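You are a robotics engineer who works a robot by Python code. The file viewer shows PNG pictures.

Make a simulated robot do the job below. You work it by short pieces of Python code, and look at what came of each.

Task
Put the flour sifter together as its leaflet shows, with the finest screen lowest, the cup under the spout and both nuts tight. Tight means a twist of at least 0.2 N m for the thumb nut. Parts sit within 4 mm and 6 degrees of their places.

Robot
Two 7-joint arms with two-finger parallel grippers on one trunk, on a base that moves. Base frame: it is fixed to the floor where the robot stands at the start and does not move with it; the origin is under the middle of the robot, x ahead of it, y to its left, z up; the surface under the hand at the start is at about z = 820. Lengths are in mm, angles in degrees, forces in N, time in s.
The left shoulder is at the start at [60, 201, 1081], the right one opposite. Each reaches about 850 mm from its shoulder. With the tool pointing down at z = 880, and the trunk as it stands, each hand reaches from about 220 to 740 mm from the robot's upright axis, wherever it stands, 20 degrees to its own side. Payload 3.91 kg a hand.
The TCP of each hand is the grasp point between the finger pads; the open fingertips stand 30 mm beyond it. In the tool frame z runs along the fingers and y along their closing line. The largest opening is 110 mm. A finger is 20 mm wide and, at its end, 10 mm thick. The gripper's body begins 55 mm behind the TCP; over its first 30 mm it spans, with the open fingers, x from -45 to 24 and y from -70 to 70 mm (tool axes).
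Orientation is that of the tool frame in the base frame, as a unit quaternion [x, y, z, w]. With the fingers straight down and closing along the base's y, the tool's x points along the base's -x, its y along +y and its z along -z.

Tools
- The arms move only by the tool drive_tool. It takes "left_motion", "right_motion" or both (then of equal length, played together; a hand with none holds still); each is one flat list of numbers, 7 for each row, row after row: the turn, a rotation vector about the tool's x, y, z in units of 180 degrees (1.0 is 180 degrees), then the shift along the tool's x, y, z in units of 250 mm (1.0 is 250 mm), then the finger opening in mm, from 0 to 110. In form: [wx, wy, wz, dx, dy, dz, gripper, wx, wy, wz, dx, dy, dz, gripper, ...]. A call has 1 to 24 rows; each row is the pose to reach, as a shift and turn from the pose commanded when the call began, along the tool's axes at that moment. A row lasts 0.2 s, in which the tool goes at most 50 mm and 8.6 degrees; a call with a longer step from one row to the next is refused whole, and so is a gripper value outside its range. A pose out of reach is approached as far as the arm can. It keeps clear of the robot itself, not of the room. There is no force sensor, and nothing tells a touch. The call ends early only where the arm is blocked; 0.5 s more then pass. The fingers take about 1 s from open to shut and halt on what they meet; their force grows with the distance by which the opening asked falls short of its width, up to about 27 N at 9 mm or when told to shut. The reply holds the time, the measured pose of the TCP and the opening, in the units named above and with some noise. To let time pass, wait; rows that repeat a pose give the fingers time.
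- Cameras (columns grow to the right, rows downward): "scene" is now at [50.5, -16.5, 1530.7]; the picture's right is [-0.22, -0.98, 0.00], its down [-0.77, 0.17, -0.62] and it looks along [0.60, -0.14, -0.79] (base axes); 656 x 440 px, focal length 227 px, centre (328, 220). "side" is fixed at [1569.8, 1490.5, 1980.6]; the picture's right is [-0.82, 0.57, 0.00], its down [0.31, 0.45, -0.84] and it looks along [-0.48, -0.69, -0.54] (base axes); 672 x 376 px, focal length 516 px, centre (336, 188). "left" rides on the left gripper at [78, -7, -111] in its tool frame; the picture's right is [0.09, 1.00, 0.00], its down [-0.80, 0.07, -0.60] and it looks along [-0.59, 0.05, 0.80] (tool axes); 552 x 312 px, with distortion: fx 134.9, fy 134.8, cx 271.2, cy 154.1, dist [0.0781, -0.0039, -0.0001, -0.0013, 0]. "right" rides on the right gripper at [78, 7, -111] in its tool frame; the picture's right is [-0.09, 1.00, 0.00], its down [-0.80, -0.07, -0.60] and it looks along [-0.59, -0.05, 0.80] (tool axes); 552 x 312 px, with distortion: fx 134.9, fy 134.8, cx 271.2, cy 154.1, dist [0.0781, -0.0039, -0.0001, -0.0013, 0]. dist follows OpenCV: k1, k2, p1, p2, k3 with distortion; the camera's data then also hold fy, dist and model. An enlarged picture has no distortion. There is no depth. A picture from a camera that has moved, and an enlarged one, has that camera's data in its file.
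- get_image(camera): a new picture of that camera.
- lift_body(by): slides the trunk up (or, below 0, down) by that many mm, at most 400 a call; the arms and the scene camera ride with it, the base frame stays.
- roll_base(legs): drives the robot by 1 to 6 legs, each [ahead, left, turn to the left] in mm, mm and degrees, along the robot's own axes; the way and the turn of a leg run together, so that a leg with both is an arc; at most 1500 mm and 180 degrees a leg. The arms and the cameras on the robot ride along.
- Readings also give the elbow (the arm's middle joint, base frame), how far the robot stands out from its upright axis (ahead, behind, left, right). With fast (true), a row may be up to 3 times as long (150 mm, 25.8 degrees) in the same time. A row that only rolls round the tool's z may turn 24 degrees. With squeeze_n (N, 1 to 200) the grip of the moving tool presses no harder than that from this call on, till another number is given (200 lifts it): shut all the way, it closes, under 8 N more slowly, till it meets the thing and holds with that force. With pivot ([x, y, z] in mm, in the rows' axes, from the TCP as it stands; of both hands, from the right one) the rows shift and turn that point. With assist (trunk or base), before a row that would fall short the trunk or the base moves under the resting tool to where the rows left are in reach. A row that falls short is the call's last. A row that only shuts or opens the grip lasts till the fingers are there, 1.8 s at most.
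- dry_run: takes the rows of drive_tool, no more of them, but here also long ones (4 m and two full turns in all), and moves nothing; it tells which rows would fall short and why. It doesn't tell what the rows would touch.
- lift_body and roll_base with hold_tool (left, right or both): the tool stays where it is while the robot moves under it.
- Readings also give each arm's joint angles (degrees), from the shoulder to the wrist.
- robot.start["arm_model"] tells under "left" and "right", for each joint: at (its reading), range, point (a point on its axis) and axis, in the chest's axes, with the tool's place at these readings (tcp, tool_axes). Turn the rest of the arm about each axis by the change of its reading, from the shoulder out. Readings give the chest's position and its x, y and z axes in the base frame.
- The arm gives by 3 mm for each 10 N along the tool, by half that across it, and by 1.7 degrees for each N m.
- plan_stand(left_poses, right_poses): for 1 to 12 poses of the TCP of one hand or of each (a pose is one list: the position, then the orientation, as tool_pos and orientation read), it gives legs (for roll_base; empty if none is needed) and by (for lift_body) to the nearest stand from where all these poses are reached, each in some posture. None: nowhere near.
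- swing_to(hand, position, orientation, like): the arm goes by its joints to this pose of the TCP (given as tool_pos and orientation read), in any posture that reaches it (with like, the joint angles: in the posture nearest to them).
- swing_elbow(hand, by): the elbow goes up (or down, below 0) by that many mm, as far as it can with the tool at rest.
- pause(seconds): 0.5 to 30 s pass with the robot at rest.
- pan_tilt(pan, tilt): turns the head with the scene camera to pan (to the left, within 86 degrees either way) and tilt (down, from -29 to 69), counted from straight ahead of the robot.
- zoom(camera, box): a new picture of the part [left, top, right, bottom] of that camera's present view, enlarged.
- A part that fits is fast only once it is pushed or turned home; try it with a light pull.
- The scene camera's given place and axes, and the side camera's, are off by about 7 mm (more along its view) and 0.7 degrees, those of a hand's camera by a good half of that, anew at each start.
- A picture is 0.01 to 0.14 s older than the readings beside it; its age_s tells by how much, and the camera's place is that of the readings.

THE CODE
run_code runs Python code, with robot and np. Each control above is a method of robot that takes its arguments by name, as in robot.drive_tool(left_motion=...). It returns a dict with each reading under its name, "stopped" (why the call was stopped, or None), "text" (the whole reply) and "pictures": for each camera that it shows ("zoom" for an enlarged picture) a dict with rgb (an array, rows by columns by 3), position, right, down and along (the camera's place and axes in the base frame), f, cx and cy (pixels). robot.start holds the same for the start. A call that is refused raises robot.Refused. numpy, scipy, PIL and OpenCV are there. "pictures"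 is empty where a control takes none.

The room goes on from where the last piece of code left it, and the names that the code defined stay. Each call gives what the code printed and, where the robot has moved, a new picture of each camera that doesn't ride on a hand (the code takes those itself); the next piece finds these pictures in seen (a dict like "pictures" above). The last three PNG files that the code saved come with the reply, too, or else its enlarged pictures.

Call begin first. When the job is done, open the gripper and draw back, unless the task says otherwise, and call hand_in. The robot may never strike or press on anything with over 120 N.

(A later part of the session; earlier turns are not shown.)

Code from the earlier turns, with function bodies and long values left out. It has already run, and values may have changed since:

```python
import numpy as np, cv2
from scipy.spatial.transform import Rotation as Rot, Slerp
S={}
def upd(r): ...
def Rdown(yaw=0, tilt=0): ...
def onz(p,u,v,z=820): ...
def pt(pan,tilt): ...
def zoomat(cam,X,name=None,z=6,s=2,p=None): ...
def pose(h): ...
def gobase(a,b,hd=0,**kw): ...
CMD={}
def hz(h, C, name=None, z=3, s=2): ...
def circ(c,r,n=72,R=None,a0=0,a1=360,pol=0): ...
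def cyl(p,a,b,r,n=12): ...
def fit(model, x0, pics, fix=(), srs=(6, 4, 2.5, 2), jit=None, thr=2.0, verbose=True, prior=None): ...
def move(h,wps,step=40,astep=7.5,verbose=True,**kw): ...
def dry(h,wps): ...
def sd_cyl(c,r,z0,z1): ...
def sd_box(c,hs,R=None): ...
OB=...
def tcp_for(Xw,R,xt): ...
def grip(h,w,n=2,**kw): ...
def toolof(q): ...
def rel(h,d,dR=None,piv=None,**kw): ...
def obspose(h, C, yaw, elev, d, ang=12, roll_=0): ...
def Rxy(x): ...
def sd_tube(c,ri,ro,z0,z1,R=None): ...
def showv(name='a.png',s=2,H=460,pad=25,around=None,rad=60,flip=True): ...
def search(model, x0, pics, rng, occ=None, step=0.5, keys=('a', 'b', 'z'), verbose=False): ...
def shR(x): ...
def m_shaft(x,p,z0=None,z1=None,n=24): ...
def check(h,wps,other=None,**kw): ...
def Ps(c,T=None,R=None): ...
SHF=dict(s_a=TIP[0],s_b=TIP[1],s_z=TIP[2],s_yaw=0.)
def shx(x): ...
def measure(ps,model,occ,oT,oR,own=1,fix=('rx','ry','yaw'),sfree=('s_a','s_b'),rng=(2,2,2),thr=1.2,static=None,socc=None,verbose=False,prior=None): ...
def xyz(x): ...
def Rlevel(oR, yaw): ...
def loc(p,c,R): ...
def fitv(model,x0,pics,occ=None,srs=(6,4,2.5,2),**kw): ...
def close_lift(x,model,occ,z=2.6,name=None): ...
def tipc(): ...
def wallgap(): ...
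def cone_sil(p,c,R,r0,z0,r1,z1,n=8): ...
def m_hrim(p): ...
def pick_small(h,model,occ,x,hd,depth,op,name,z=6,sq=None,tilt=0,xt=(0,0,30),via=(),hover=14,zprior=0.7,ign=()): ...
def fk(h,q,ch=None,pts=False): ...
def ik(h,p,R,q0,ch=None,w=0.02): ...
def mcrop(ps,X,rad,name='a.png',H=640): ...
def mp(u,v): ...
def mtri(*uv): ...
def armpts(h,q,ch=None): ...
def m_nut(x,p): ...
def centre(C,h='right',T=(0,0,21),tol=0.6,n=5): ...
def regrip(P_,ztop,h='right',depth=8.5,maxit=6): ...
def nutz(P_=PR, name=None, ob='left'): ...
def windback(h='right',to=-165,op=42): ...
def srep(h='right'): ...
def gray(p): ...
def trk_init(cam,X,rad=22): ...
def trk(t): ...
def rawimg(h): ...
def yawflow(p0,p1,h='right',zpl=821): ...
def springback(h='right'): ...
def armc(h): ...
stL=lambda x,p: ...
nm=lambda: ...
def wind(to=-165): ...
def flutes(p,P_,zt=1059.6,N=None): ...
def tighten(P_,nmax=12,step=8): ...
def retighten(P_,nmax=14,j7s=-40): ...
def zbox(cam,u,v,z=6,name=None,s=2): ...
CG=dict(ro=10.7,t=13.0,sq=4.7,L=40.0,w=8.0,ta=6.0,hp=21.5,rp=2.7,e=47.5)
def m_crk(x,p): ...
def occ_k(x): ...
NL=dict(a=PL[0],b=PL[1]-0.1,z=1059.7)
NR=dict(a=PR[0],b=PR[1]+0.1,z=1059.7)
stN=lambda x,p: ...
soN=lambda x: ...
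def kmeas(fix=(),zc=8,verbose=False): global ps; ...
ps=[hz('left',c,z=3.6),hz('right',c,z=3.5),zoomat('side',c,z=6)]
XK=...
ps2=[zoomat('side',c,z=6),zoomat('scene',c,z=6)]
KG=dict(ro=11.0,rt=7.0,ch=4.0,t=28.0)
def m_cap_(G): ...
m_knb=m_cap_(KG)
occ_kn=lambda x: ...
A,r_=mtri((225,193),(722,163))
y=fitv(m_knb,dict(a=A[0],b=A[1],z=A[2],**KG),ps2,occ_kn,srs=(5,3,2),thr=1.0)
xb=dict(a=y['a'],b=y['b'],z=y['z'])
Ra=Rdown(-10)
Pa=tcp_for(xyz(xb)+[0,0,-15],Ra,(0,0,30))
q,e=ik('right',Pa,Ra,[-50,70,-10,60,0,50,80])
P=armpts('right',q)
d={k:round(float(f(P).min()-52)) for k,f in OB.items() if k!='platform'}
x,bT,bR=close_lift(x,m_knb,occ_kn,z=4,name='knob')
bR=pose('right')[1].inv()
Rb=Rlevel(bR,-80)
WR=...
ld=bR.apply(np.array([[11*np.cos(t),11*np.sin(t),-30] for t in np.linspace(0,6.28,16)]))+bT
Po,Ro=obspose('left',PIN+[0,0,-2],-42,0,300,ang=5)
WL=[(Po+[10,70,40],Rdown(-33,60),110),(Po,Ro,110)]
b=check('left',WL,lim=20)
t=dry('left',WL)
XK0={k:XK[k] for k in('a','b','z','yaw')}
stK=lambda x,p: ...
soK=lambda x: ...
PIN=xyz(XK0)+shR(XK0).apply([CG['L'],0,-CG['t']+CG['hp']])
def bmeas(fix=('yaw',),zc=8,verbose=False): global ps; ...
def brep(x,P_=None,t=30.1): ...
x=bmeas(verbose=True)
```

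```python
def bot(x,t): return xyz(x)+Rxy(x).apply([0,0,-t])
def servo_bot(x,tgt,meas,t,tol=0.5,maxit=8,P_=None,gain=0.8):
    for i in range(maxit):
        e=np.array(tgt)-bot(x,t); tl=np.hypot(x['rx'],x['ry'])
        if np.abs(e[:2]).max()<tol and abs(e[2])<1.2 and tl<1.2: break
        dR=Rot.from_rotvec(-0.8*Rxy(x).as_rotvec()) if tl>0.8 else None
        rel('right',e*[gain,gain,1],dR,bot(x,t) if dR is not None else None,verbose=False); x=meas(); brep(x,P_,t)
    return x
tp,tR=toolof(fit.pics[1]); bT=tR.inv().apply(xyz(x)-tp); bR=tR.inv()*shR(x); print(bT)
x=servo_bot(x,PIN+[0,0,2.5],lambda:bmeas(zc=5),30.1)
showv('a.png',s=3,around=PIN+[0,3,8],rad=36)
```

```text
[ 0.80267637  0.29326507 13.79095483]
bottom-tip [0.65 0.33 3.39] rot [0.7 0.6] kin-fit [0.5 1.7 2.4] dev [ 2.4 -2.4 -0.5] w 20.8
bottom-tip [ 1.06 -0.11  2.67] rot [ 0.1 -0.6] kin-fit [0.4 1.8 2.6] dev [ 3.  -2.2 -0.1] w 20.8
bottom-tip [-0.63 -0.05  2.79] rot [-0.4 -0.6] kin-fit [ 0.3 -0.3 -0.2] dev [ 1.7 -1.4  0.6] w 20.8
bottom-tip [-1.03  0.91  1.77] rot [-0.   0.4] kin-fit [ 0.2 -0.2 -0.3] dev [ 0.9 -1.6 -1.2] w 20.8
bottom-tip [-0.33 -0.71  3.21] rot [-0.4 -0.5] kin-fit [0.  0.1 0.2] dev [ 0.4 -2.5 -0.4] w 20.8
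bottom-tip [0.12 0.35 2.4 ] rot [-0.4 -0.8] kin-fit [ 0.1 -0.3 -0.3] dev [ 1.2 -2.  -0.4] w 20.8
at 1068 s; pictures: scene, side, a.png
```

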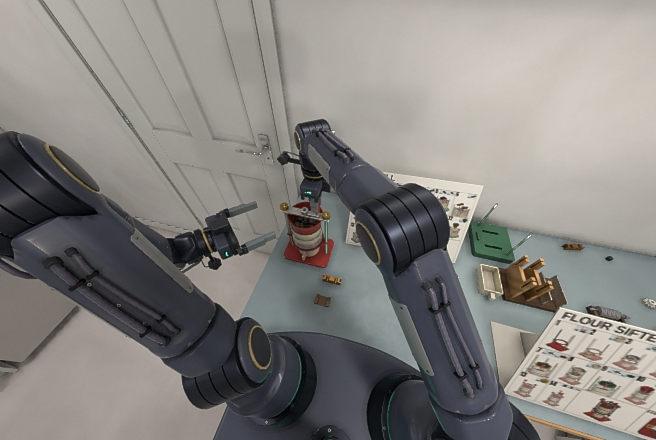

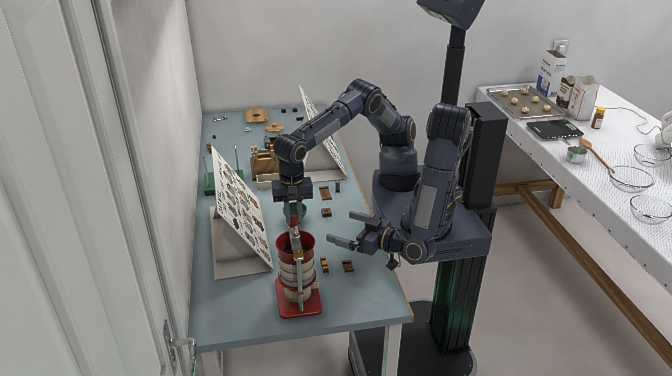

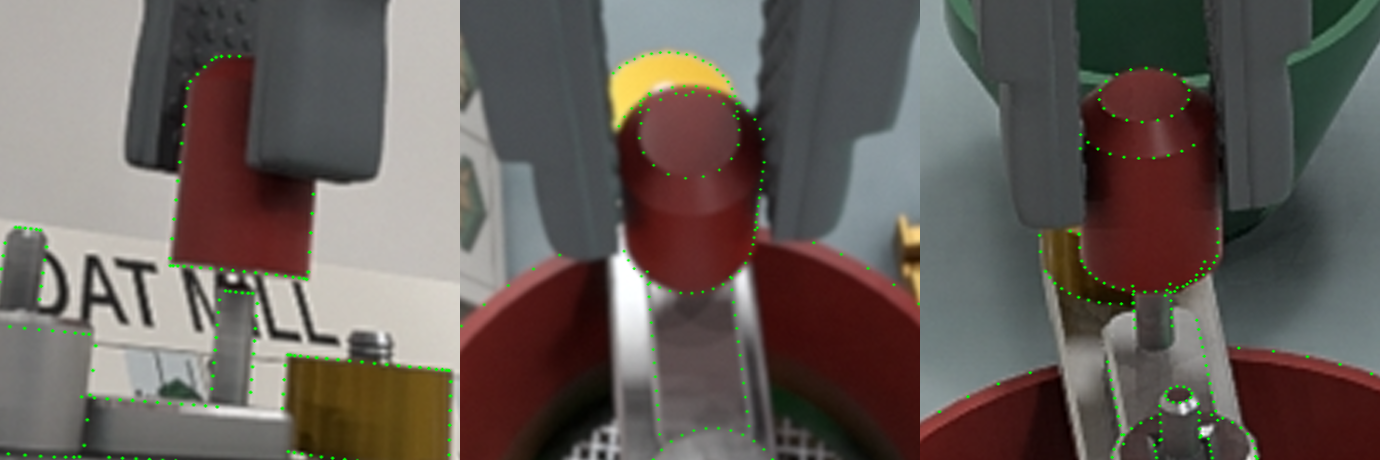

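```python
def down_until(x,meas,t,P_,first=6,step=3,zmin=-18,push=2.0,n=9):
    for i in range(n):
        e=bot(x,t)-P_
        rel('right',[-e[0]*.5 if abs(e[0])<1.5 else 0,-e[1]*.5 if abs(e[1])<1.5 else 0,-(first if i==0 else step)],verbose=False); x=meas(); brep(x,P_,t)
        if pose('right')[0][2]-CMD['right'][0][2]>push or bot(x,t)[2]-P_[2]<zmin: break
    return x
x=down_until(x,lambda:bmeas(zc=0),30.1,PIN)
showv('a.png',s=3,around=PIN+[0,3,0],rad=36)
```

```text
bottom-tip [ 0.24  0.12 -4.51] rot [-0.  -0.8] kin-fit [ 0.1 -0.1  0.1] dev [ 1.4 -2.3 -0.7] w 20.8
bottom-tip [ 0.24  1.16 -6.92] rot [-0.3 -0.5] kin-fit [ 0.1 -0.5 -0.5] dev [-0.2 -1.4 -1.1] w 20.8
bottom-tip [ -0.62   0.42 -11.31] rot [-0.3 -0.7] kin-fit [ 0.1 -0.2 -0.1] dev [ 0.6 -1.4 -2.5] w 20.8
bottom-tip [ -0.2    0.27 -14.43] rot [ 0.  -0.6] kin-fit [0.1 0.  0.1] dev [ 0.1 -1.4 -1.7] w 20.8
bottom-tip [ -0.54  -0.13 -15.62] rot [ 0.5 -0.8] kin-fit [0.2 1.2 1.6] dev [ 0.  -1.4  0.3] w 20.8
bottom-tip [ -0.66   0.23 -15.  ] rot [-0.4 -0.2] kin-fit [0.2 0.9 1.3] dev [-0.3 -1.2  3.5] w 20.8
at 1071 s; pictures: scene, side, a.png
```

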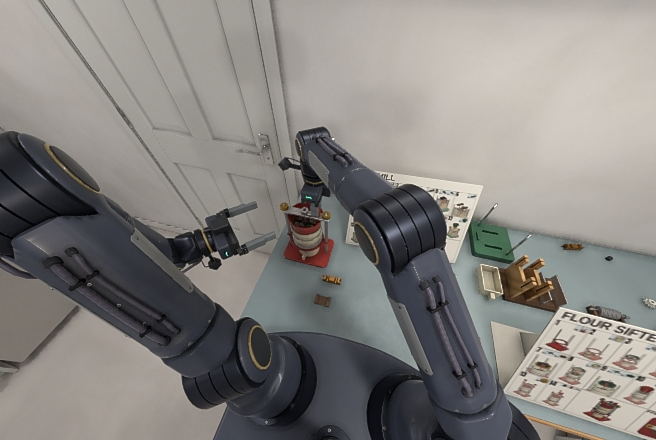

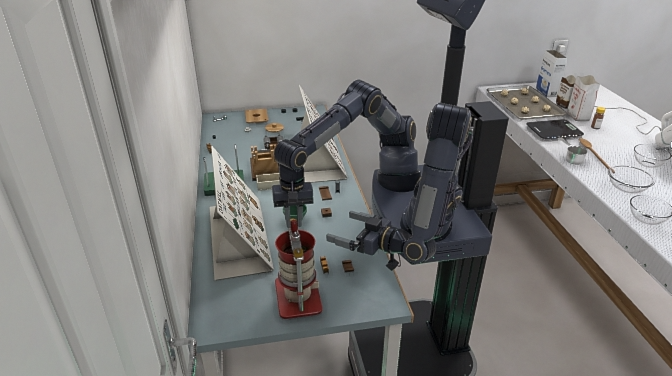

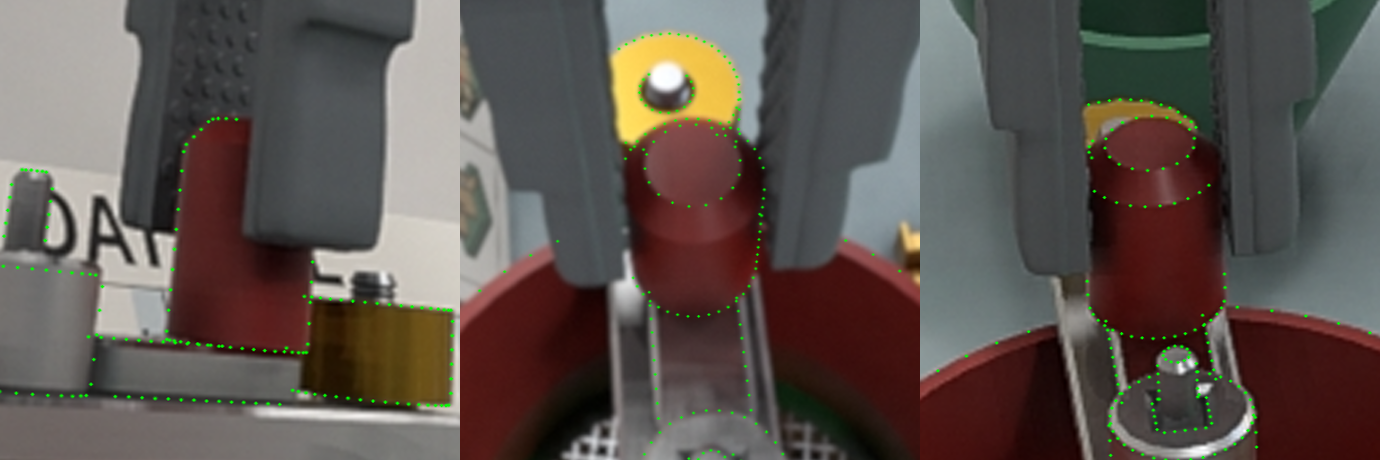

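```python
v=lambda:hz('left',PIN+[0,10,-14],z=6)
rel('right',[0,0,-2.5],verbose=False); srep(); p1=v(); zc_=pose('right')[0][2]
rel('right',[0,0,(zc_-CMD['right'][0][2])+2.8],verbose=False); srep(); p2=v()
rel('right',[0,0,-7],verbose=False); srep(); p3=v()
mcrop([p1,p2,p3],PIN+[0,10,-14],34,H=460)
```

```text
OFF by [ 0.1 -1.1  5.9] []
[ 719.7  789.7 1096.5] dev [ 0.1 -1.1  5.9] [0.   0.17 0.01] j7 128.1 w 20.8
[ 720.   790.5 1099.3] dev [ 0.4 -0.3  0. ] [ 0.12 -0.02  0.17] j7 128.2 w 20.8
[ 720.9  789.4 1097. ] dev [ 1.3 -1.3  4.7] [-0.26  0.14  0.26] j7 128.1 w 20.8
at 1073 s; pictures: scene, side, a.png
```

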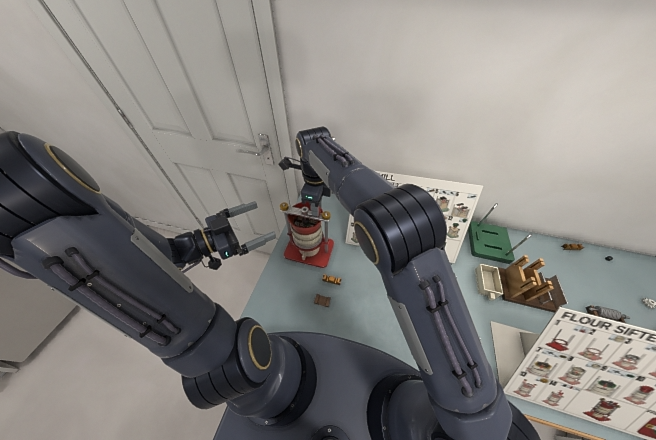

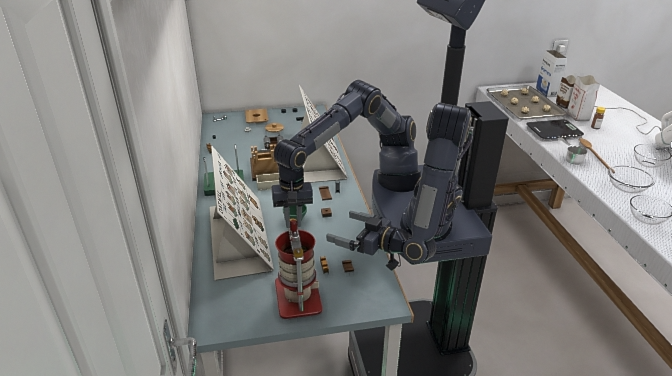

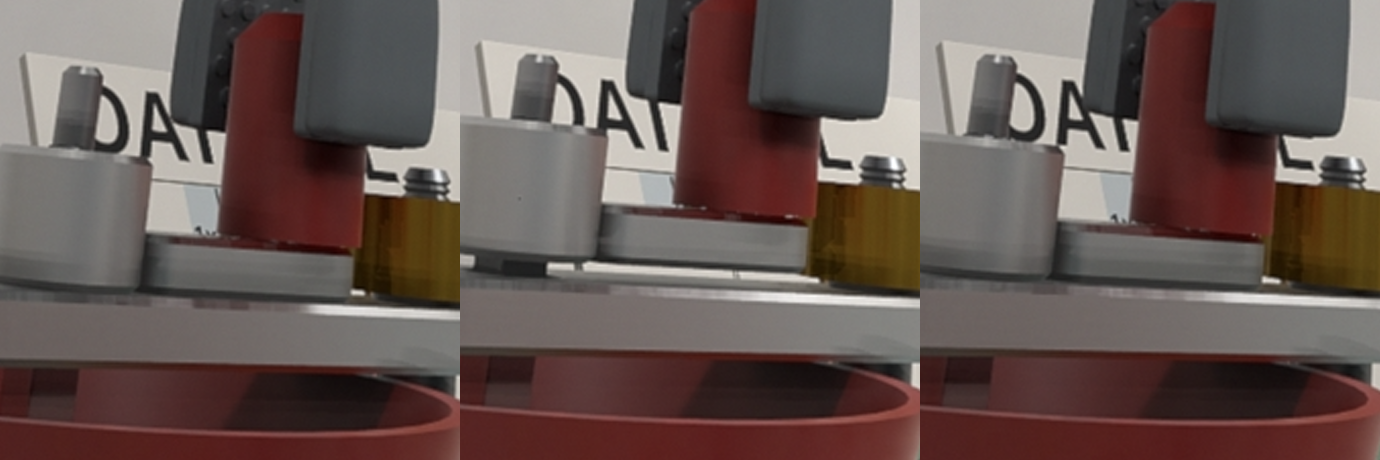

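```python
rel('right',[0.6,-0.6,3],verbose=False); grip('right',40,3); rel('right',[0,0,55])
OB['knobS']=sd_cyl(PIN[:2],11.5,1052,1083)
c=np.array([720,815,1060.]); mcrop([hz('left',c,z=3.6),zoomat('side',c,z=6)],c,55,H=520)
WL=[([596,990,1175],Rdown(-33,60),110),([610,1010,1200],Rdown(-15,35),110)]
b=check('left',WL,lim=20); t=dry('left',WL); print(t)
if b or 'every' not in t: raise SystemExit
move('left',WL); armc('left')
WR=[([690,740,1200],Rdown(-60,0),40),([620,440,1210],Rdown(-10,5),40)]
b=check('right',WR,lim=20); t=dry('right',WR); print(t)
if b or 'every' not in t: raise SystemExit
move('right',WR); armc('right'); print(S['stands out'])
gobase(140,612); gobase(140,-30); print(wallgap()); pt(-20,48)
```

```text
right width 39.6 dev [ 1.1 -1.3 -0.9]
right p=[ 721.8  788.9 1149.5] z=[ 0.003  0.015 -1.   ] y=[ 1.    -0.007  0.003] w=39.6 j=[-54.  64. -26.  45.   8.  87. 129.]
clear
every row is in reach
left p=[ 609.6 1010.2 1200.2] z=[ 0.554 -0.147 -0.819] y=[0.258 0.966 0.001] w=109.9 j=[ 29. -12.  -4. 110.  13.  49. -60.]
arm [('nutL', 278), ('postL', 279), ('table', 283)] elbow [ 235.  897. 1470.]
clear
every row is in reach
right p=[ 622.   439.3 1212.7] z=[ 0.087 -0.02  -0.996] y=[ 0.177  0.984 -0.004] w=39.6 j=[-42.   6. -22. 102. -20.  76.  35.]
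arm [('table', 284), ('leafS', 298), ('block', 337)] elbow [ 323.  317. 1472.]
[427.0, 287.0, 484.0, 365.0]
base [ 1.425e+02  6.091e+02 -4.000e-01] None [426.0, 287.0, 484.0, 365.0]
base [145.3 -35.    0.6] None [427.0, 287.0, 485.0, 364.0]
187
at 1088 s; pictures: scene, side, a.png
```

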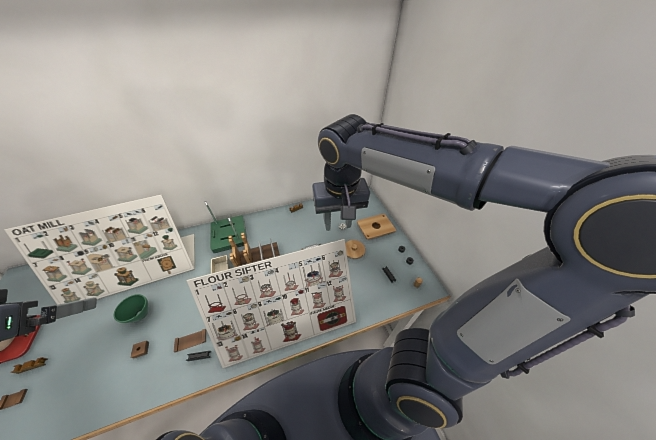

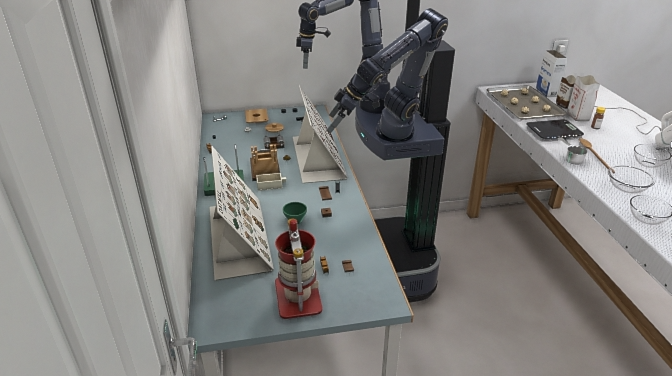

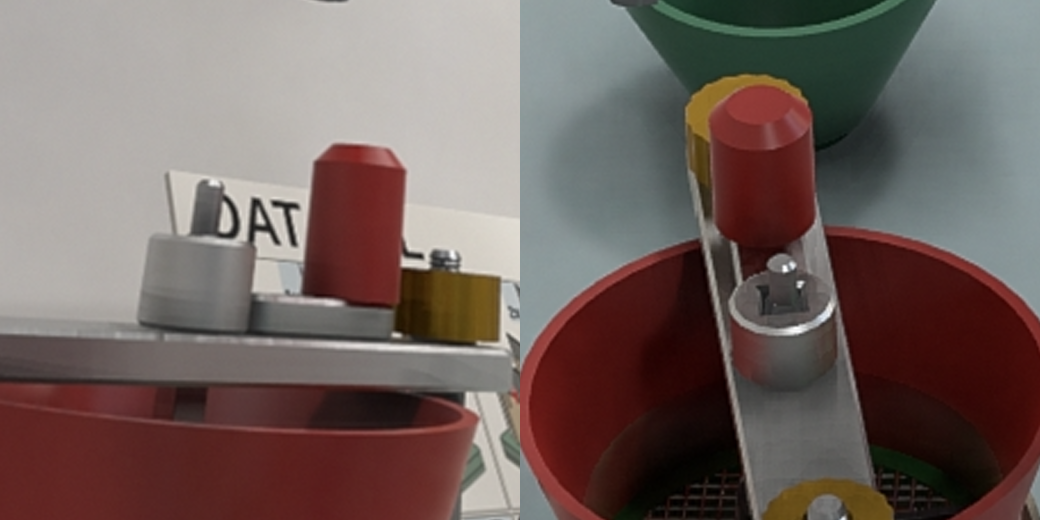

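```python
gobase(235,-110); print(wallgap(),armc('right'),armc('left')); pt(-10,45)
c=np.array([967,-293,828.]); ps=[zoomat('scene',c,z=6),zoomat('side',c,z=6)]
mcrop(ps,c,22,H=500); zoomat('scene',[900,-330,828],'b.png',z=3,s=2)
```

```text
base [ 236.9 -103.     0.6] None [427.0, 287.0, 484.0, 365.0]
arm [('rwall', 134), ('leafS', 212), ('table', 282)] elbow [ 325. -403. 1470.]
arm [('leafS', 200), ('table', 283), ('rack', 355)] elbow [ 235.  177. 1466.]
118 134 200
at 1091 s; pictures: scene, side, a.png, b.png
```

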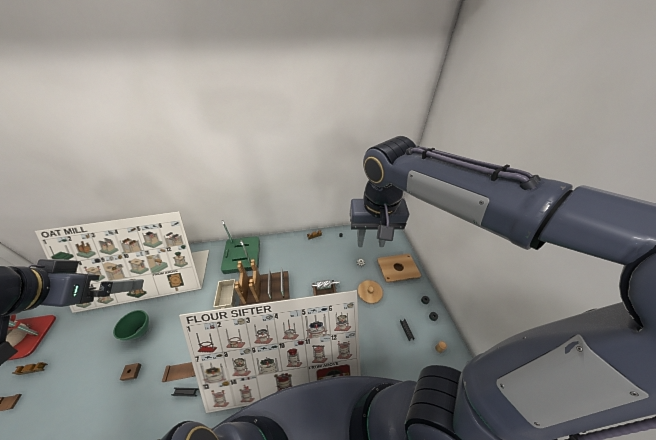

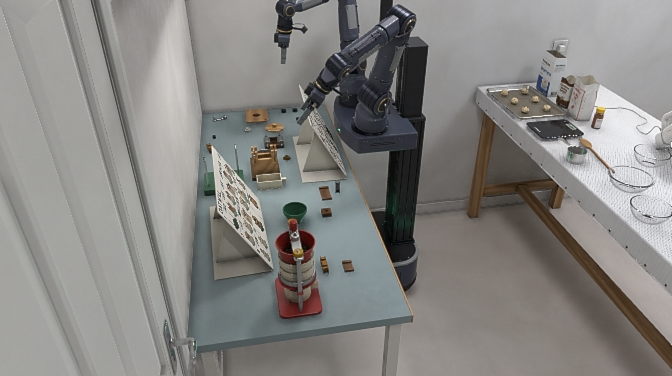

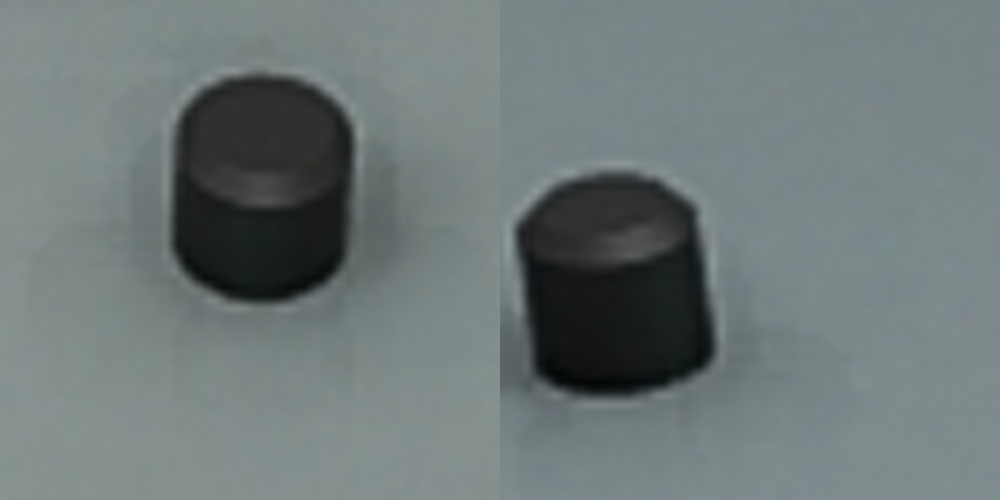

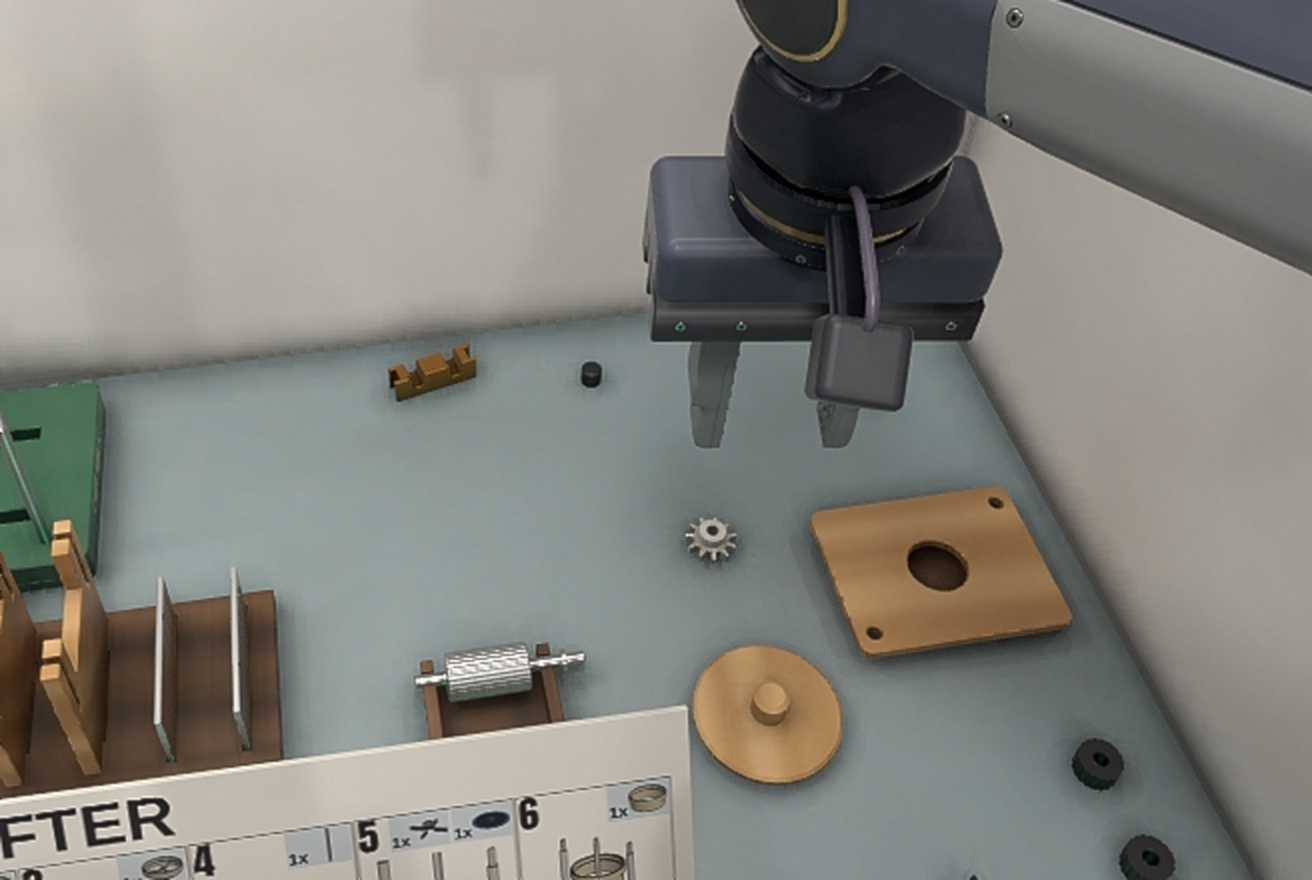

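```python
PG=dict(ro=7.8,rt=6.0,ch=1.8,t=14.0)
m_cp=m_cap_(PG); occ_cp=lambda x:[sd_tube(xyz(x),0,PG['ro']-.7,-PG['t']+.6,-PG['ch']-.5,Rxy(x))]
A,r_=mtri((263,125),(607,208)); print(A,r_,onz(*mp(263,125),833.5))
y=fitv(m_cp,dict(a=A[0],b=A[1],z=A[2],**PG),ps,occ_cp,srs=(5,3,2),thr=1.0,jit=(0.1,1),prior={k:(PG[k],1.0) for k in PG}); showv('b.png',s=5,around=xyz(y)-[0,0,7],rad=18)
PG.update({k:y[k] for k in PG}); zt=819.7+PG['t']; A=onz(*mp(263,125),zt); xc=dict(a=A[0],b=A[1],z=zt); print(xc)
for hd_,tl in[(0,20),(0,25),(0,30),(0,35),(5,30),(0,40)]:
    Ra=Rdown(hd_,tl); Pa=tcp_for(xyz(xc)+[0,0,-7],Ra,(0,0,30))
    q,e=ik('right',Pa,Ra,[0,70,-20,40,10,40,0]); P=armpts('right',q)
    d={k:round(float(f(P).min()-52)) for k,f in OB.items() if k!='platform'}; ks=sorted(d,key=d.get)[:3]
    print(hd_,tl,np.round(q),round(e,1),np.round(fk('right',q,pts=True)[3]),[(k,d[k]) for k in ks],check('right',[(Pa,Ra,32)],start=(Pa+[0,0,1],Ra),ign=('table','cap'),lim=50,pr=False))
```

```text
[ 978.75457517 -296.63975061  831.24299009] [0.25, 0.25] [ 976.45615737 -295.99761967  833.5       ]
{'a': 976.34, 'b': -296.19, 'z': 831.55, 'ro': 7.75, 'rt': 7.83, 'ch': 0.19, 't': 12.72} | inl ['66/70', '64/70'] med [0.05 0.07]
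{'a': np.float64(977.4064908839591), 'b': np.float64(-296.25190568802316), 'z': 832.4168218169394}
0 20 [ -5.  80. -24.  42.   5.  39.  -1.] 0.0 [ 631. -293. 1209.] [('wall', 63), ('leafS', 67), ('cap', 96)] {('finger', 'wall'): (49.2, [967.0, -296.0, 854.0]), ('body', 'wall'): (46.7, [967.0, -296.0, 854.0])}
0 25 [ -7.  78. -24.  50.   5.  28.  -2.] 0.0 [ 627. -292. 1224.] [('wall', 76), ('leafS', 77), ('cap', 94)] {('finger', 'wall'): (49.5, [965.0, -296.0, 853.0])}
0 30 [ -7.  76. -24.  56.   5.  19.  -2.] 0.0 [ 625. -292. 1234.] [('leafS', 84), ('wall', 89), ('cap', 93)] {('finger', 'wall'): (49.9, [962.0, -296.0, 851.0])}
0 35 [ -7.  75. -23.  62.   6.  10.  -3.] 0.0 [ 623. -293. 1240.] [('leafS', 88), ('gear', 88), ('table', 89)] {('cam', 'gear'): (46.2, [960.0, -296.0, 850.0])}
5 30 [ -4.  75. -19.  56.   4.  19.  -9.] 0.0 [ 625. -311. 1234.] [('wall', 89), ('leafS', 89), ('cap', 93)] {('finger', 'wall'): (47.7, [962.0, -298.0, 851.0])}
0 40 [ -7.  75. -22.  66.   6.   1.  -4.] 0.0 [ 623. -296. 1242.] [('gear', 76), ('table', 80), ('leafS', 90)] {('cam', 'rollers'): (38.8, [958.0, -296.0, 848.0]), ('cam', 'gear'): (33.4, [958.0, -296.0, 848.0])}
at 1091 s; pictures: b.png
```

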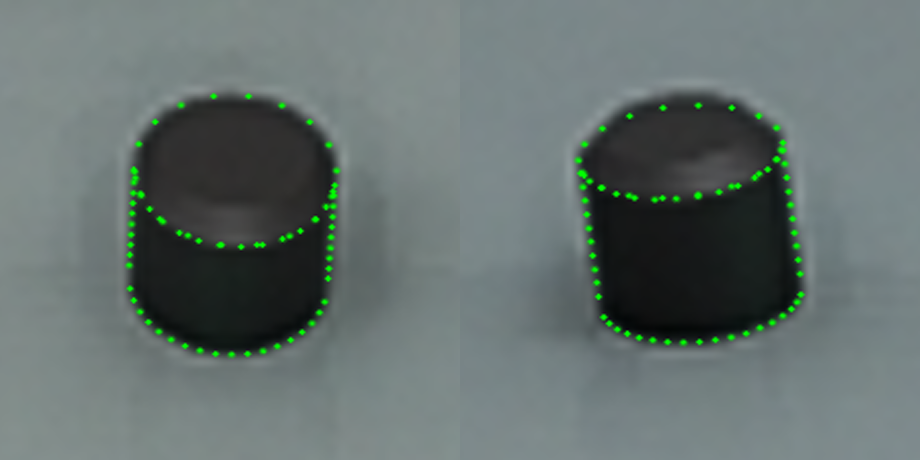

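```python
PG=dict(ro=7.8,rt=6.0,ch=1.8,t=14.4)
def m_cp(x,p):
    g=dict(PG); g.update(x); R=Rxy(x); c=xyz(x); f,el=loc(p,c,R); D=lambda z:c+R.apply([0,0,z])
    L=cyl(p,D(-g['ch']-.7),D(-g['t']+.8),g['ro'],10)+[circ(D(-g['t']),g['ro'],18,R,a0=f-78,a1=f+78)]
    if el>42: L+=[circ(D(-g['ch']),g['ro'],18,R,a0=f+100,a1=f+260),circ(D(-g['ch']),g['ro'],12,R,a0=f-60,a1=f+60)]
    elif el>12: L+=[circ(c,g['rt'],10,R,a0=f+130,a1=f+230),circ(D(-g['ch']),g['ro'],12,R,a0=f-60,a1=f+60)]
    else: L+=[circ(c,g['rt'],10,R,a0=f-70,a1=f+70)]+cone_sil(p,c,R,g['rt']+.3,-.3,g['ro']-.3,-g['ch']+.3,3)
    return L
occ_cp=lambda x:[sd_tube(xyz(x),0,PG['ro']-.7,-PG['t']+.6,-PG['ch']-.5,Rxy(x))]
xc=dict(a=976.0,b=-295.9,z=834.1); OB['cap']=sd_cyl((976,-296),8,819,835)
Ra=Rdown(0,22); Pa=tcp_for(xyz(xc)+[0,0,-8],Ra,(0,0,30))
WR=[([760,-320,1180],Rdown(0,18),32),([870,-310,1060],Ra,32),([930,-300,970],Ra,32),(Pa+[-8,0,65],Ra,32)]
b=check('right',WR+[(Pa,Ra,32)],lim=35,ign=('table','cap')); t=dry('right',WR+[(Pa,Ra)]); print(t)
if b or 'every' not in t: raise SystemExit
for w in WR:
    move('right',[w])
    if armc('right')<42: raise SystemExit
upd(robot.pause(seconds=0.5))
f=hz('right',xyz(xc),z=6); x=fitv(m_cp,search(m_cp,xc,[f],(7,7,0),occ_cp),[f],occ_cp,srs=(4,3,2),prior={'z':(834.1,0.4)})
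showv('a.png',s=4,around=xyz(x)-[0,0,6],rad=22)
```

```text
clear
every row is in reach
right p=[ 759.2 -320.  1181.3] z=[ 0.305 -0.001 -0.952] y=[ 0.002  1.    -0.   ] w=31.8 j=[-28.  19. -24.  90. -16.  56.  10.]
arm [('rwall', 168), ('leafS', 212), ('wall', 267)] elbow [ 401. -367. 1464.]
right p=[ 866.7 -308.3 1056.4] z=[ 0.369  0.001 -0.929] y=[0.    1.    0.001] w=31.8 j=[-16.  42. -20.  79. -10.  39.   6.]
arm [('wall', 168), ('leafS', 195), ('rwall', 203)] elbow [ 519. -331. 1400.]
right p=[ 926.9 -297.   972. ] z=[ 0.373 -0.    -0.928] y=[0.001 1.    0.   ] w=31.8 j=[-10.  59. -18.  64.  -8.  36.   6.]
arm [('wall', 108), ('leafS', 150), ('rollers', 203)] elbow [ 583. -314. 1328.]
right p=[ 956.2 -294.3  920.9] z=[ 0.373  0.    -0.928] y=[-0.001  1.    -0.   ] w=31.8 j=[ -7.  69. -17.  54.  -7.  36.   5.]
arm [('wall', 79), ('leafS', 115), ('cap', 169)] elbow [ 615. -311. 1274.]
{'a': 975.64, 'b': -295.33, 'z': 834.61} | inl ['63/68'] med [0.16]
at 1096 s; pictures: scene, side, a.png
```

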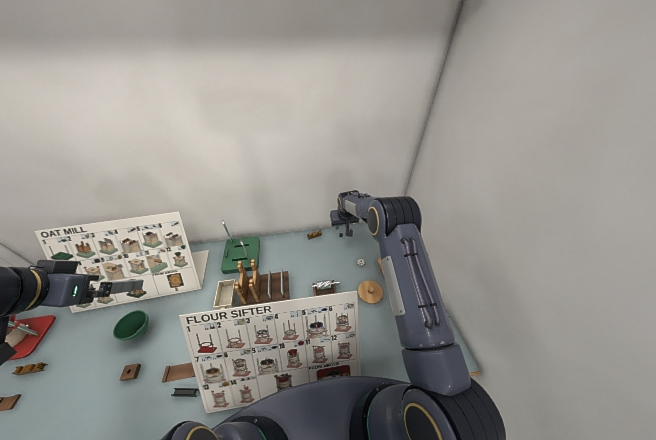

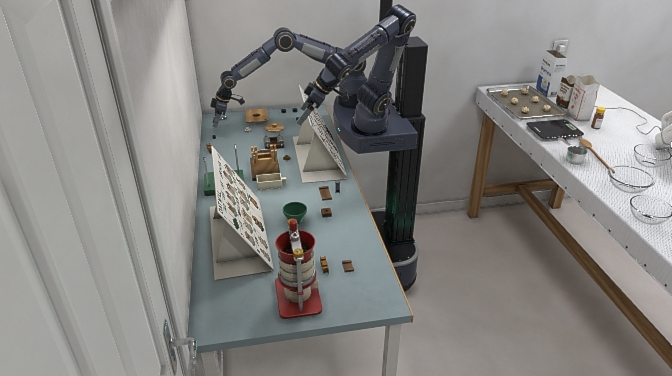

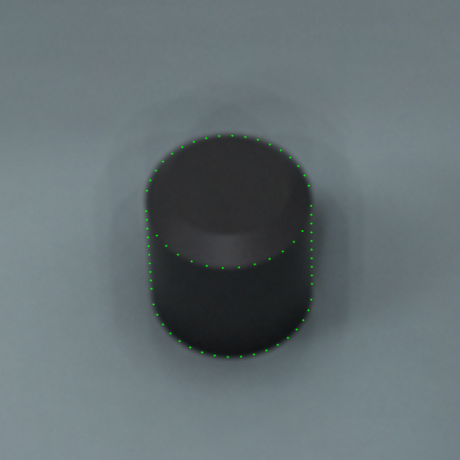

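```python
x,f=pick_small('right',m_cp,occ_cp,dict(x,z=834.2),0,-8.0,32,'cap',z=6,tilt=22,zprior=0.4,hover=12); armc('right')
showv('a.png',s=3,around=xyz(x)-[0,0,6],rad=28); zoomat('side',xyz(x),'b.png',z=6,s=1)
```

```text
clear
right p=[ 964.4 -293.8  874. ] z=[ 0.373  0.    -0.928] y=[-0.001  1.    -0.   ] w=31.8 j=[ -4.  75. -16.  48.  -7.  35.   5.]
arm clear leafS 86 elbow [ 623. -308. 1235.]
{'a': 975.25, 'b': -297.06, 'z': 834.14} | inl ['51/60'] med [0.13]
11.0 [-0.89 -2.48 -8.87] {'a': 975.3, 'b': -297.1, 'z': 834.1}
0 [  0.57   0.18 -11.26] {'a': 974.7, 'b': -296.9, 'z': 834.3}
0 [ 0.54 -0.09  0.92] {'a': 975.6, 'b': -296.7, 'z': 834.6}
0 [ 0.6  -0.34  0.65] {'a': 975.6, 'b': -296.8, 'z': 834.6}
arm [('wall', 71), ('leafS', 81), ('cap', 104)] elbow [ 628. -311. 1224.]
at 1099 s; pictures: scene, side, a.png, b.png
```

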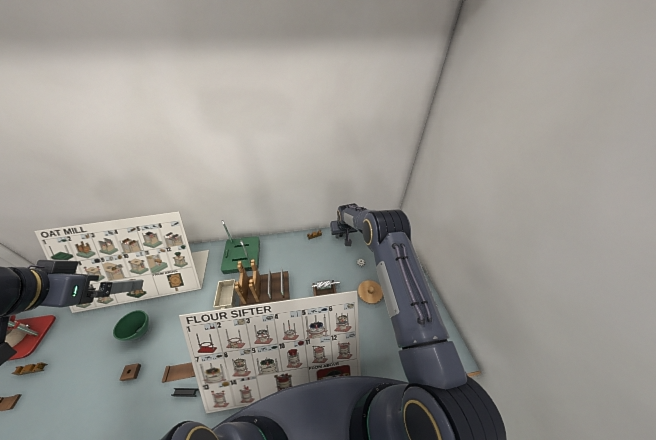

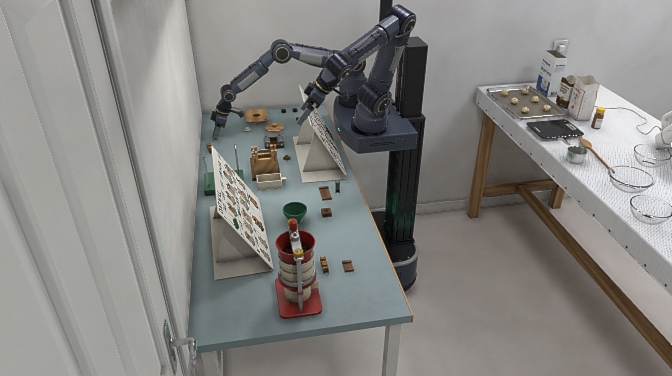

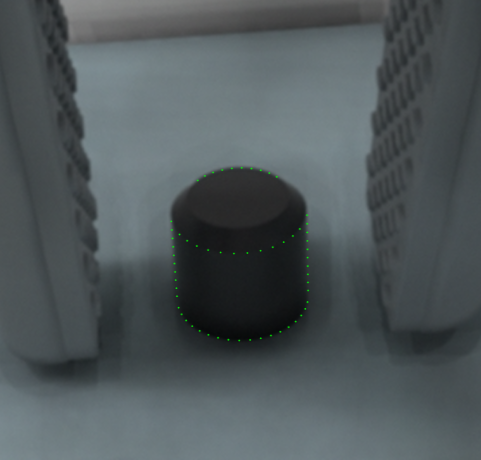

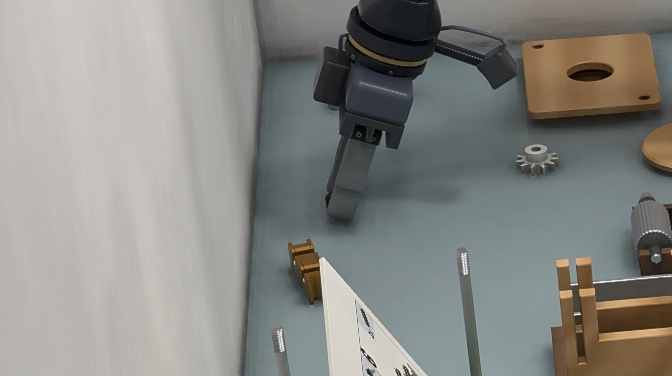

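```python
tp,tR=toolof(f); cT=tR.inv().apply(xyz(x)-tp); cT[1]=0; cR=tR.inv(); print(cT)
grip('right',0,3); rel('right',[-5,0,30],verbose=False); upd(robot.pause(seconds=0.5)); del OB['cap']
tp,tR=pose('right'); c=tp+tR.apply(cT); f=hz('right',c,z=6)
x=fitv(m_cp,search(m_cp,dict(a=c[0],b=c[1],z=c[2],rx=0,ry=0),[f],(3,3,0),occ_cp),[f],occ_cp,srs=(4,3,2),thr=1.0,prior={'z':(c[2],0.7),'rx':(0,3),'ry':(0,3)})
tp,tR=toolof(f); print(tR.inv().apply(xyz(x)-tp)); showv('a.png',s=3,around=xyz(x)-[0,0,6],rad=24)
```

```text
[-3.7790018   0.         22.19163248]
right width 15.0 dev [-1.   1.2 -1.2]
{'a': 970.52, 'b': -296.18, 'z': 863.98, 'rx': 0.02, 'ry': 0.07} | inl ['42/60'] med [0.21]
[-3.67272336  0.37252045 22.16983455]
at 1102 s; pictures: scene, side, a.png
```

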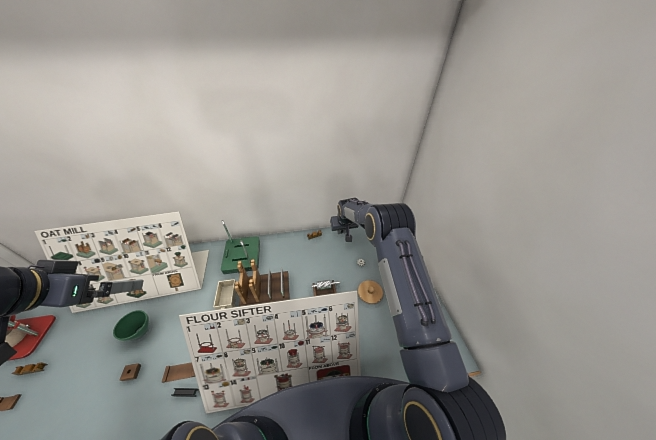

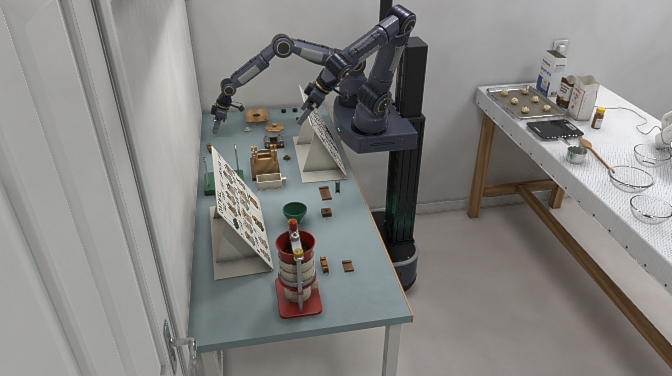

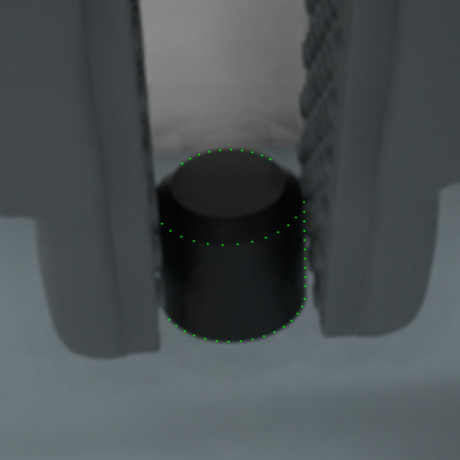

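```python
cT=np.array([-3.7,0.25,22.2])
for w in WR[::-1]+[([640,-290,1210],Rdown(-5,18))]:
    move('right',[(w[0],w[1])],verbose=False)
    if armc('right')<42: raise SystemExit
gobase(140,-100); gobase(140,600); gobase(240,612); pt(15,52)
Rc=Rlevel(cR,85); TP=tipc()
WR=[([650,600,1200],Rdown(30,20)),([705,780,1170],Rc),(Ps(TP+[0,0,14.4+35],cT,Rc),Rc),(Ps(TP+[0,0,14.4+8],cT,Rc),Rc)]
b=check('right',WR+[(Ps(TP+[0,0,2.4],cT,Rc),Rc)],lim=14,ign=('shaft',)); t=dry('right',WR+[(Ps(TP+[0,0,2.4],cT,Rc),Rc)]); print(t)
if 'every' not in t: raise SystemExit
if check('right',WR,lim=7): raise SystemExit
for w in WR:
    move('right',[w])
    if armc('right')<42: raise SystemExit
Po,Ro=obspose('left',TP+[0,0,0],-40,0,290,ang=5); print(Po)
WL=[(Po+[10,40,40],Rdown(-30,60),110),(Po,Ro,110)]
b=check('left',WL,lim=20); t=dry('left',WL); print(t)
if b or 'every' not in t: raise SystemExit
for w in WL:
    move('left',[w])
    if armc('left')<60: raise SystemExit
upd(robot.pause(seconds=0.5))
XB=dict(a=PIN[0],b=PIN[1],z=PIN[2]-15.1+30.1)
stC=lambda x,p:m_nut(NL,p)+m_nut(NR,p)+m_shaft(shx(x),p,z0=-25,n=6)[2:]+m_hrim(p)+m_crk(XK0,p)[:-3]+m_knb(XB,p)
soC=lambda x:soK(x)+occ_kn(XB)
def cmeas(fix=('yaw',),zc=4,verbose=False):
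    global ps
    c=TP+[0,-8,zc]; ps=[hz('left',c,z=3.8),hz('right',c+[0,8,2],z=2.8),zoomat('side',c,z=6)]
    return measure(ps,m_cp,occ_cp,cT,cR,fix=fix,rng=(1.6,1.6,1.6),static=stC,socc=soC,verbose=verbose)
x=cmeas(verbose=True); brep(x,xyz(shx(x)),14.4); showv('a.png',s=4,around=TP+[0,0,4],rad=32)
```

```text
arm [('wall', 78), ('leafS', 114), ('table', 173)] elbow [ 613. -313. 1274.]
arm [('wall', 104), ('leafS', 147), ('rollers', 204)] elbow [ 588. -314. 1324.]
arm [('wall', 169), ('leafS', 197), ('rwall', 204)] elbow [ 518. -332. 1403.]
arm [('rwall', 166), ('leafS', 213), ('wall', 267)] elbow [ 400. -367. 1462.]
arm [('rwall', 112), ('leafS', 204), ('table', 283)] elbow [ 298. -420. 1466.]
base [ 142.9 -100.8    0. ] None [425.0, 287.0, 484.0, 388.0]
base [1.412e+02 6.056e+02 3.000e-01] None [425.0, 287.0, 484.0, 389.0]
base [ 2.377e+02  6.100e+02 -2.000e-01] None [425.0, 287.0, 484.0, 388.0]
{('finger', 'crankS'): (1.1, [719.0, 819.0, 1094.0]), ('finger', 'knobS'): (10.5, [719.0, 819.0, 1094.0])}
every row is in reach
clear
right p=[ 649.4  603.3 1196.2] z=[ 0.293  0.173 -0.941] y=[-0.502  0.865  0.003] w=14.9 j=[-45.  17.  -8. 102. -19.  55.  14.]
arm [('nutR', 279), ('knobS', 279), ('postR', 280)] elbow [ 364.  365. 1474.]
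right p=[ 707.3  780.4 1171.5] z=[ 0.032  0.375 -0.926] y=[-0.996  0.086  0.   ] w=14.9 j=[-34.  48.  12.  67. -10.  64. -39.]
arm [('knobS', 167), ('postR', 182), ('pin', 184)] elbow [ 502.  463. 1410.]
right p=[ 720.6  818.6 1139.3] z=[ 0.034  0.372 -0.928] y=[-0.996  0.086 -0.002] w=14.9 j=[-37.  55.  11.  60. -11.  62. -38.]
arm [('knobS', 132), ('pin', 147), ('postR', 150)] elbow [ 520.  503. 1383.]
right p=[ 717.7  818.5 1114. ] z=[ 0.034  0.372 -0.928] y=[-0.996  0.086 -0.002] w=14.9 j=[-36.  56.  11.  64. -11.  58. -38.]
arm [('knobS', 106), ('pin', 122), ('postR', 125)] elbow [ 524.  501. 1379.]
[ 592.09913341  947.13328341 1140.02889901]
clear
every row is in reach
left p=[ 602.8  987.  1177.9] z=[ 0.75  -0.435 -0.498] y=[ 0.5    0.866 -0.005] w=109.9 j=[  22.   -8.  -28.  119.   54.   58. -117.]
arm [('nutL', 261), ('postL', 264), ('bar', 265)] elbow [ 257.  914. 1465.]
left p=[ 593.2  948.7 1136.7] z=[ 0.765 -0.639 -0.085] y=[0.641 0.768 0.   ] w=109.9 j=[  29.   14.  -36.  126.   76.   90. -156.]
arm [('bar', 218), ('nutL', 219), ('postL', 224)] elbow [ 369.  962. 1442.]
{'a': 718.8, 'b': 833.05, 'z': 1094.33, 'rx': -0.01, 'ry': -0.78, 'yaw': np.float64(85.09), 's_a': 719.14, 's_b': 830.99} | inl ['197/328', '130/520', '251/516'] med [0.32 0.42 0.3 ]
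bottom-tip [-0.15  2.06  7.93] rot [-0.  -0.8] kin-fit [ 0.5 -0.9  0.8] dev [-1.3 -0.4  0.7] w 14.9
at 1124 s; pictures: scene, side, a.png
```

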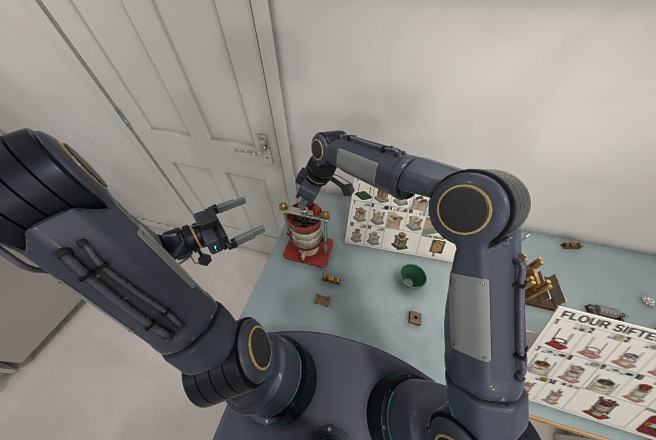

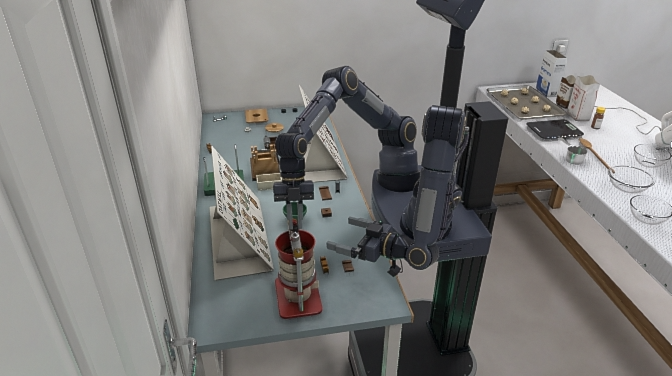

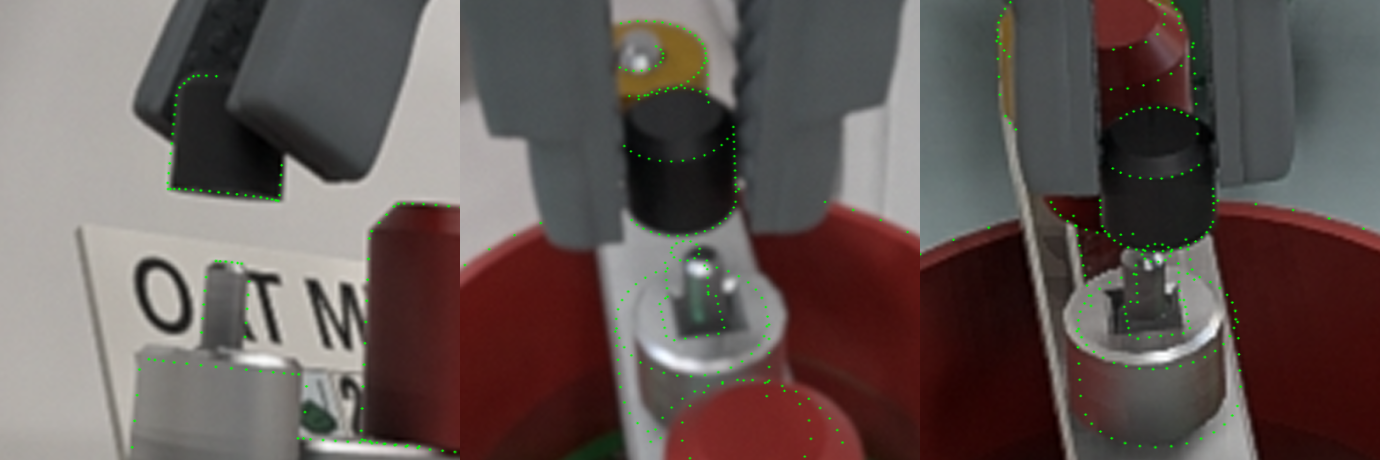

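```python
def kx(x): return dict(a=x['k_a'],b=x['k_b'],z=x['k_z'],yaw=x['k_yaw'])
def bx(x):
    k=kx(x); P=xyz(k)+shR(k).apply([CG['L'],0,-CG['t']+CG['ta']+30.1]); return dict(a=P[0],b=P[1],z=P[2])
fixed=lambda x,p:m_nut(NL,p)+m_nut(NR,p)+m_hrim(p)
full=lambda x,p:fixed(x,p)+m_shaft(shx(x),p,z0=-25,n=6)[2:]+m_crk(kx(x),p)[:-3]+m_knb(bx(x),p)+m_cp({k:x[k] for k in('a','b','z','rx','ry')},p)
oc=lambda x:soN(x)+occ_k(kx(x))+occ_kn(bx(x))+occ_cp(x)
x1=dict({k:x[k] for k in('a','b','z','rx','ry')},s_a=721.0,s_b=830.8,k_a=721.2,k_b=830.4,k_z=1060.5,k_yaw=-90.6)
y=fitv(full,x1,fit.pics,oc,jit=(0.05,0.5),srs=(5,3,2,1.5),thr=1.2,prior={k:(x1[k],3) for k in x1})
showv('a.png',s=4,around=TP+[0,0,0],rad=32)
```

```text
{'a': 718.72, 'b': 832.94, 'z': 1094.25, 'rx': 0.46, 'ry': -0.46, 's_a': 720.98, 's_b': 829.96, 'k_a': 721.46, 'k_b': 829.34, 'k_z': 1060.31, 'k_yaw': -91.54} | inl ['200/328', '210/516', '275/516'] med [0.35 0.34 0.27]
at 1124 s; pictures: a.png
```

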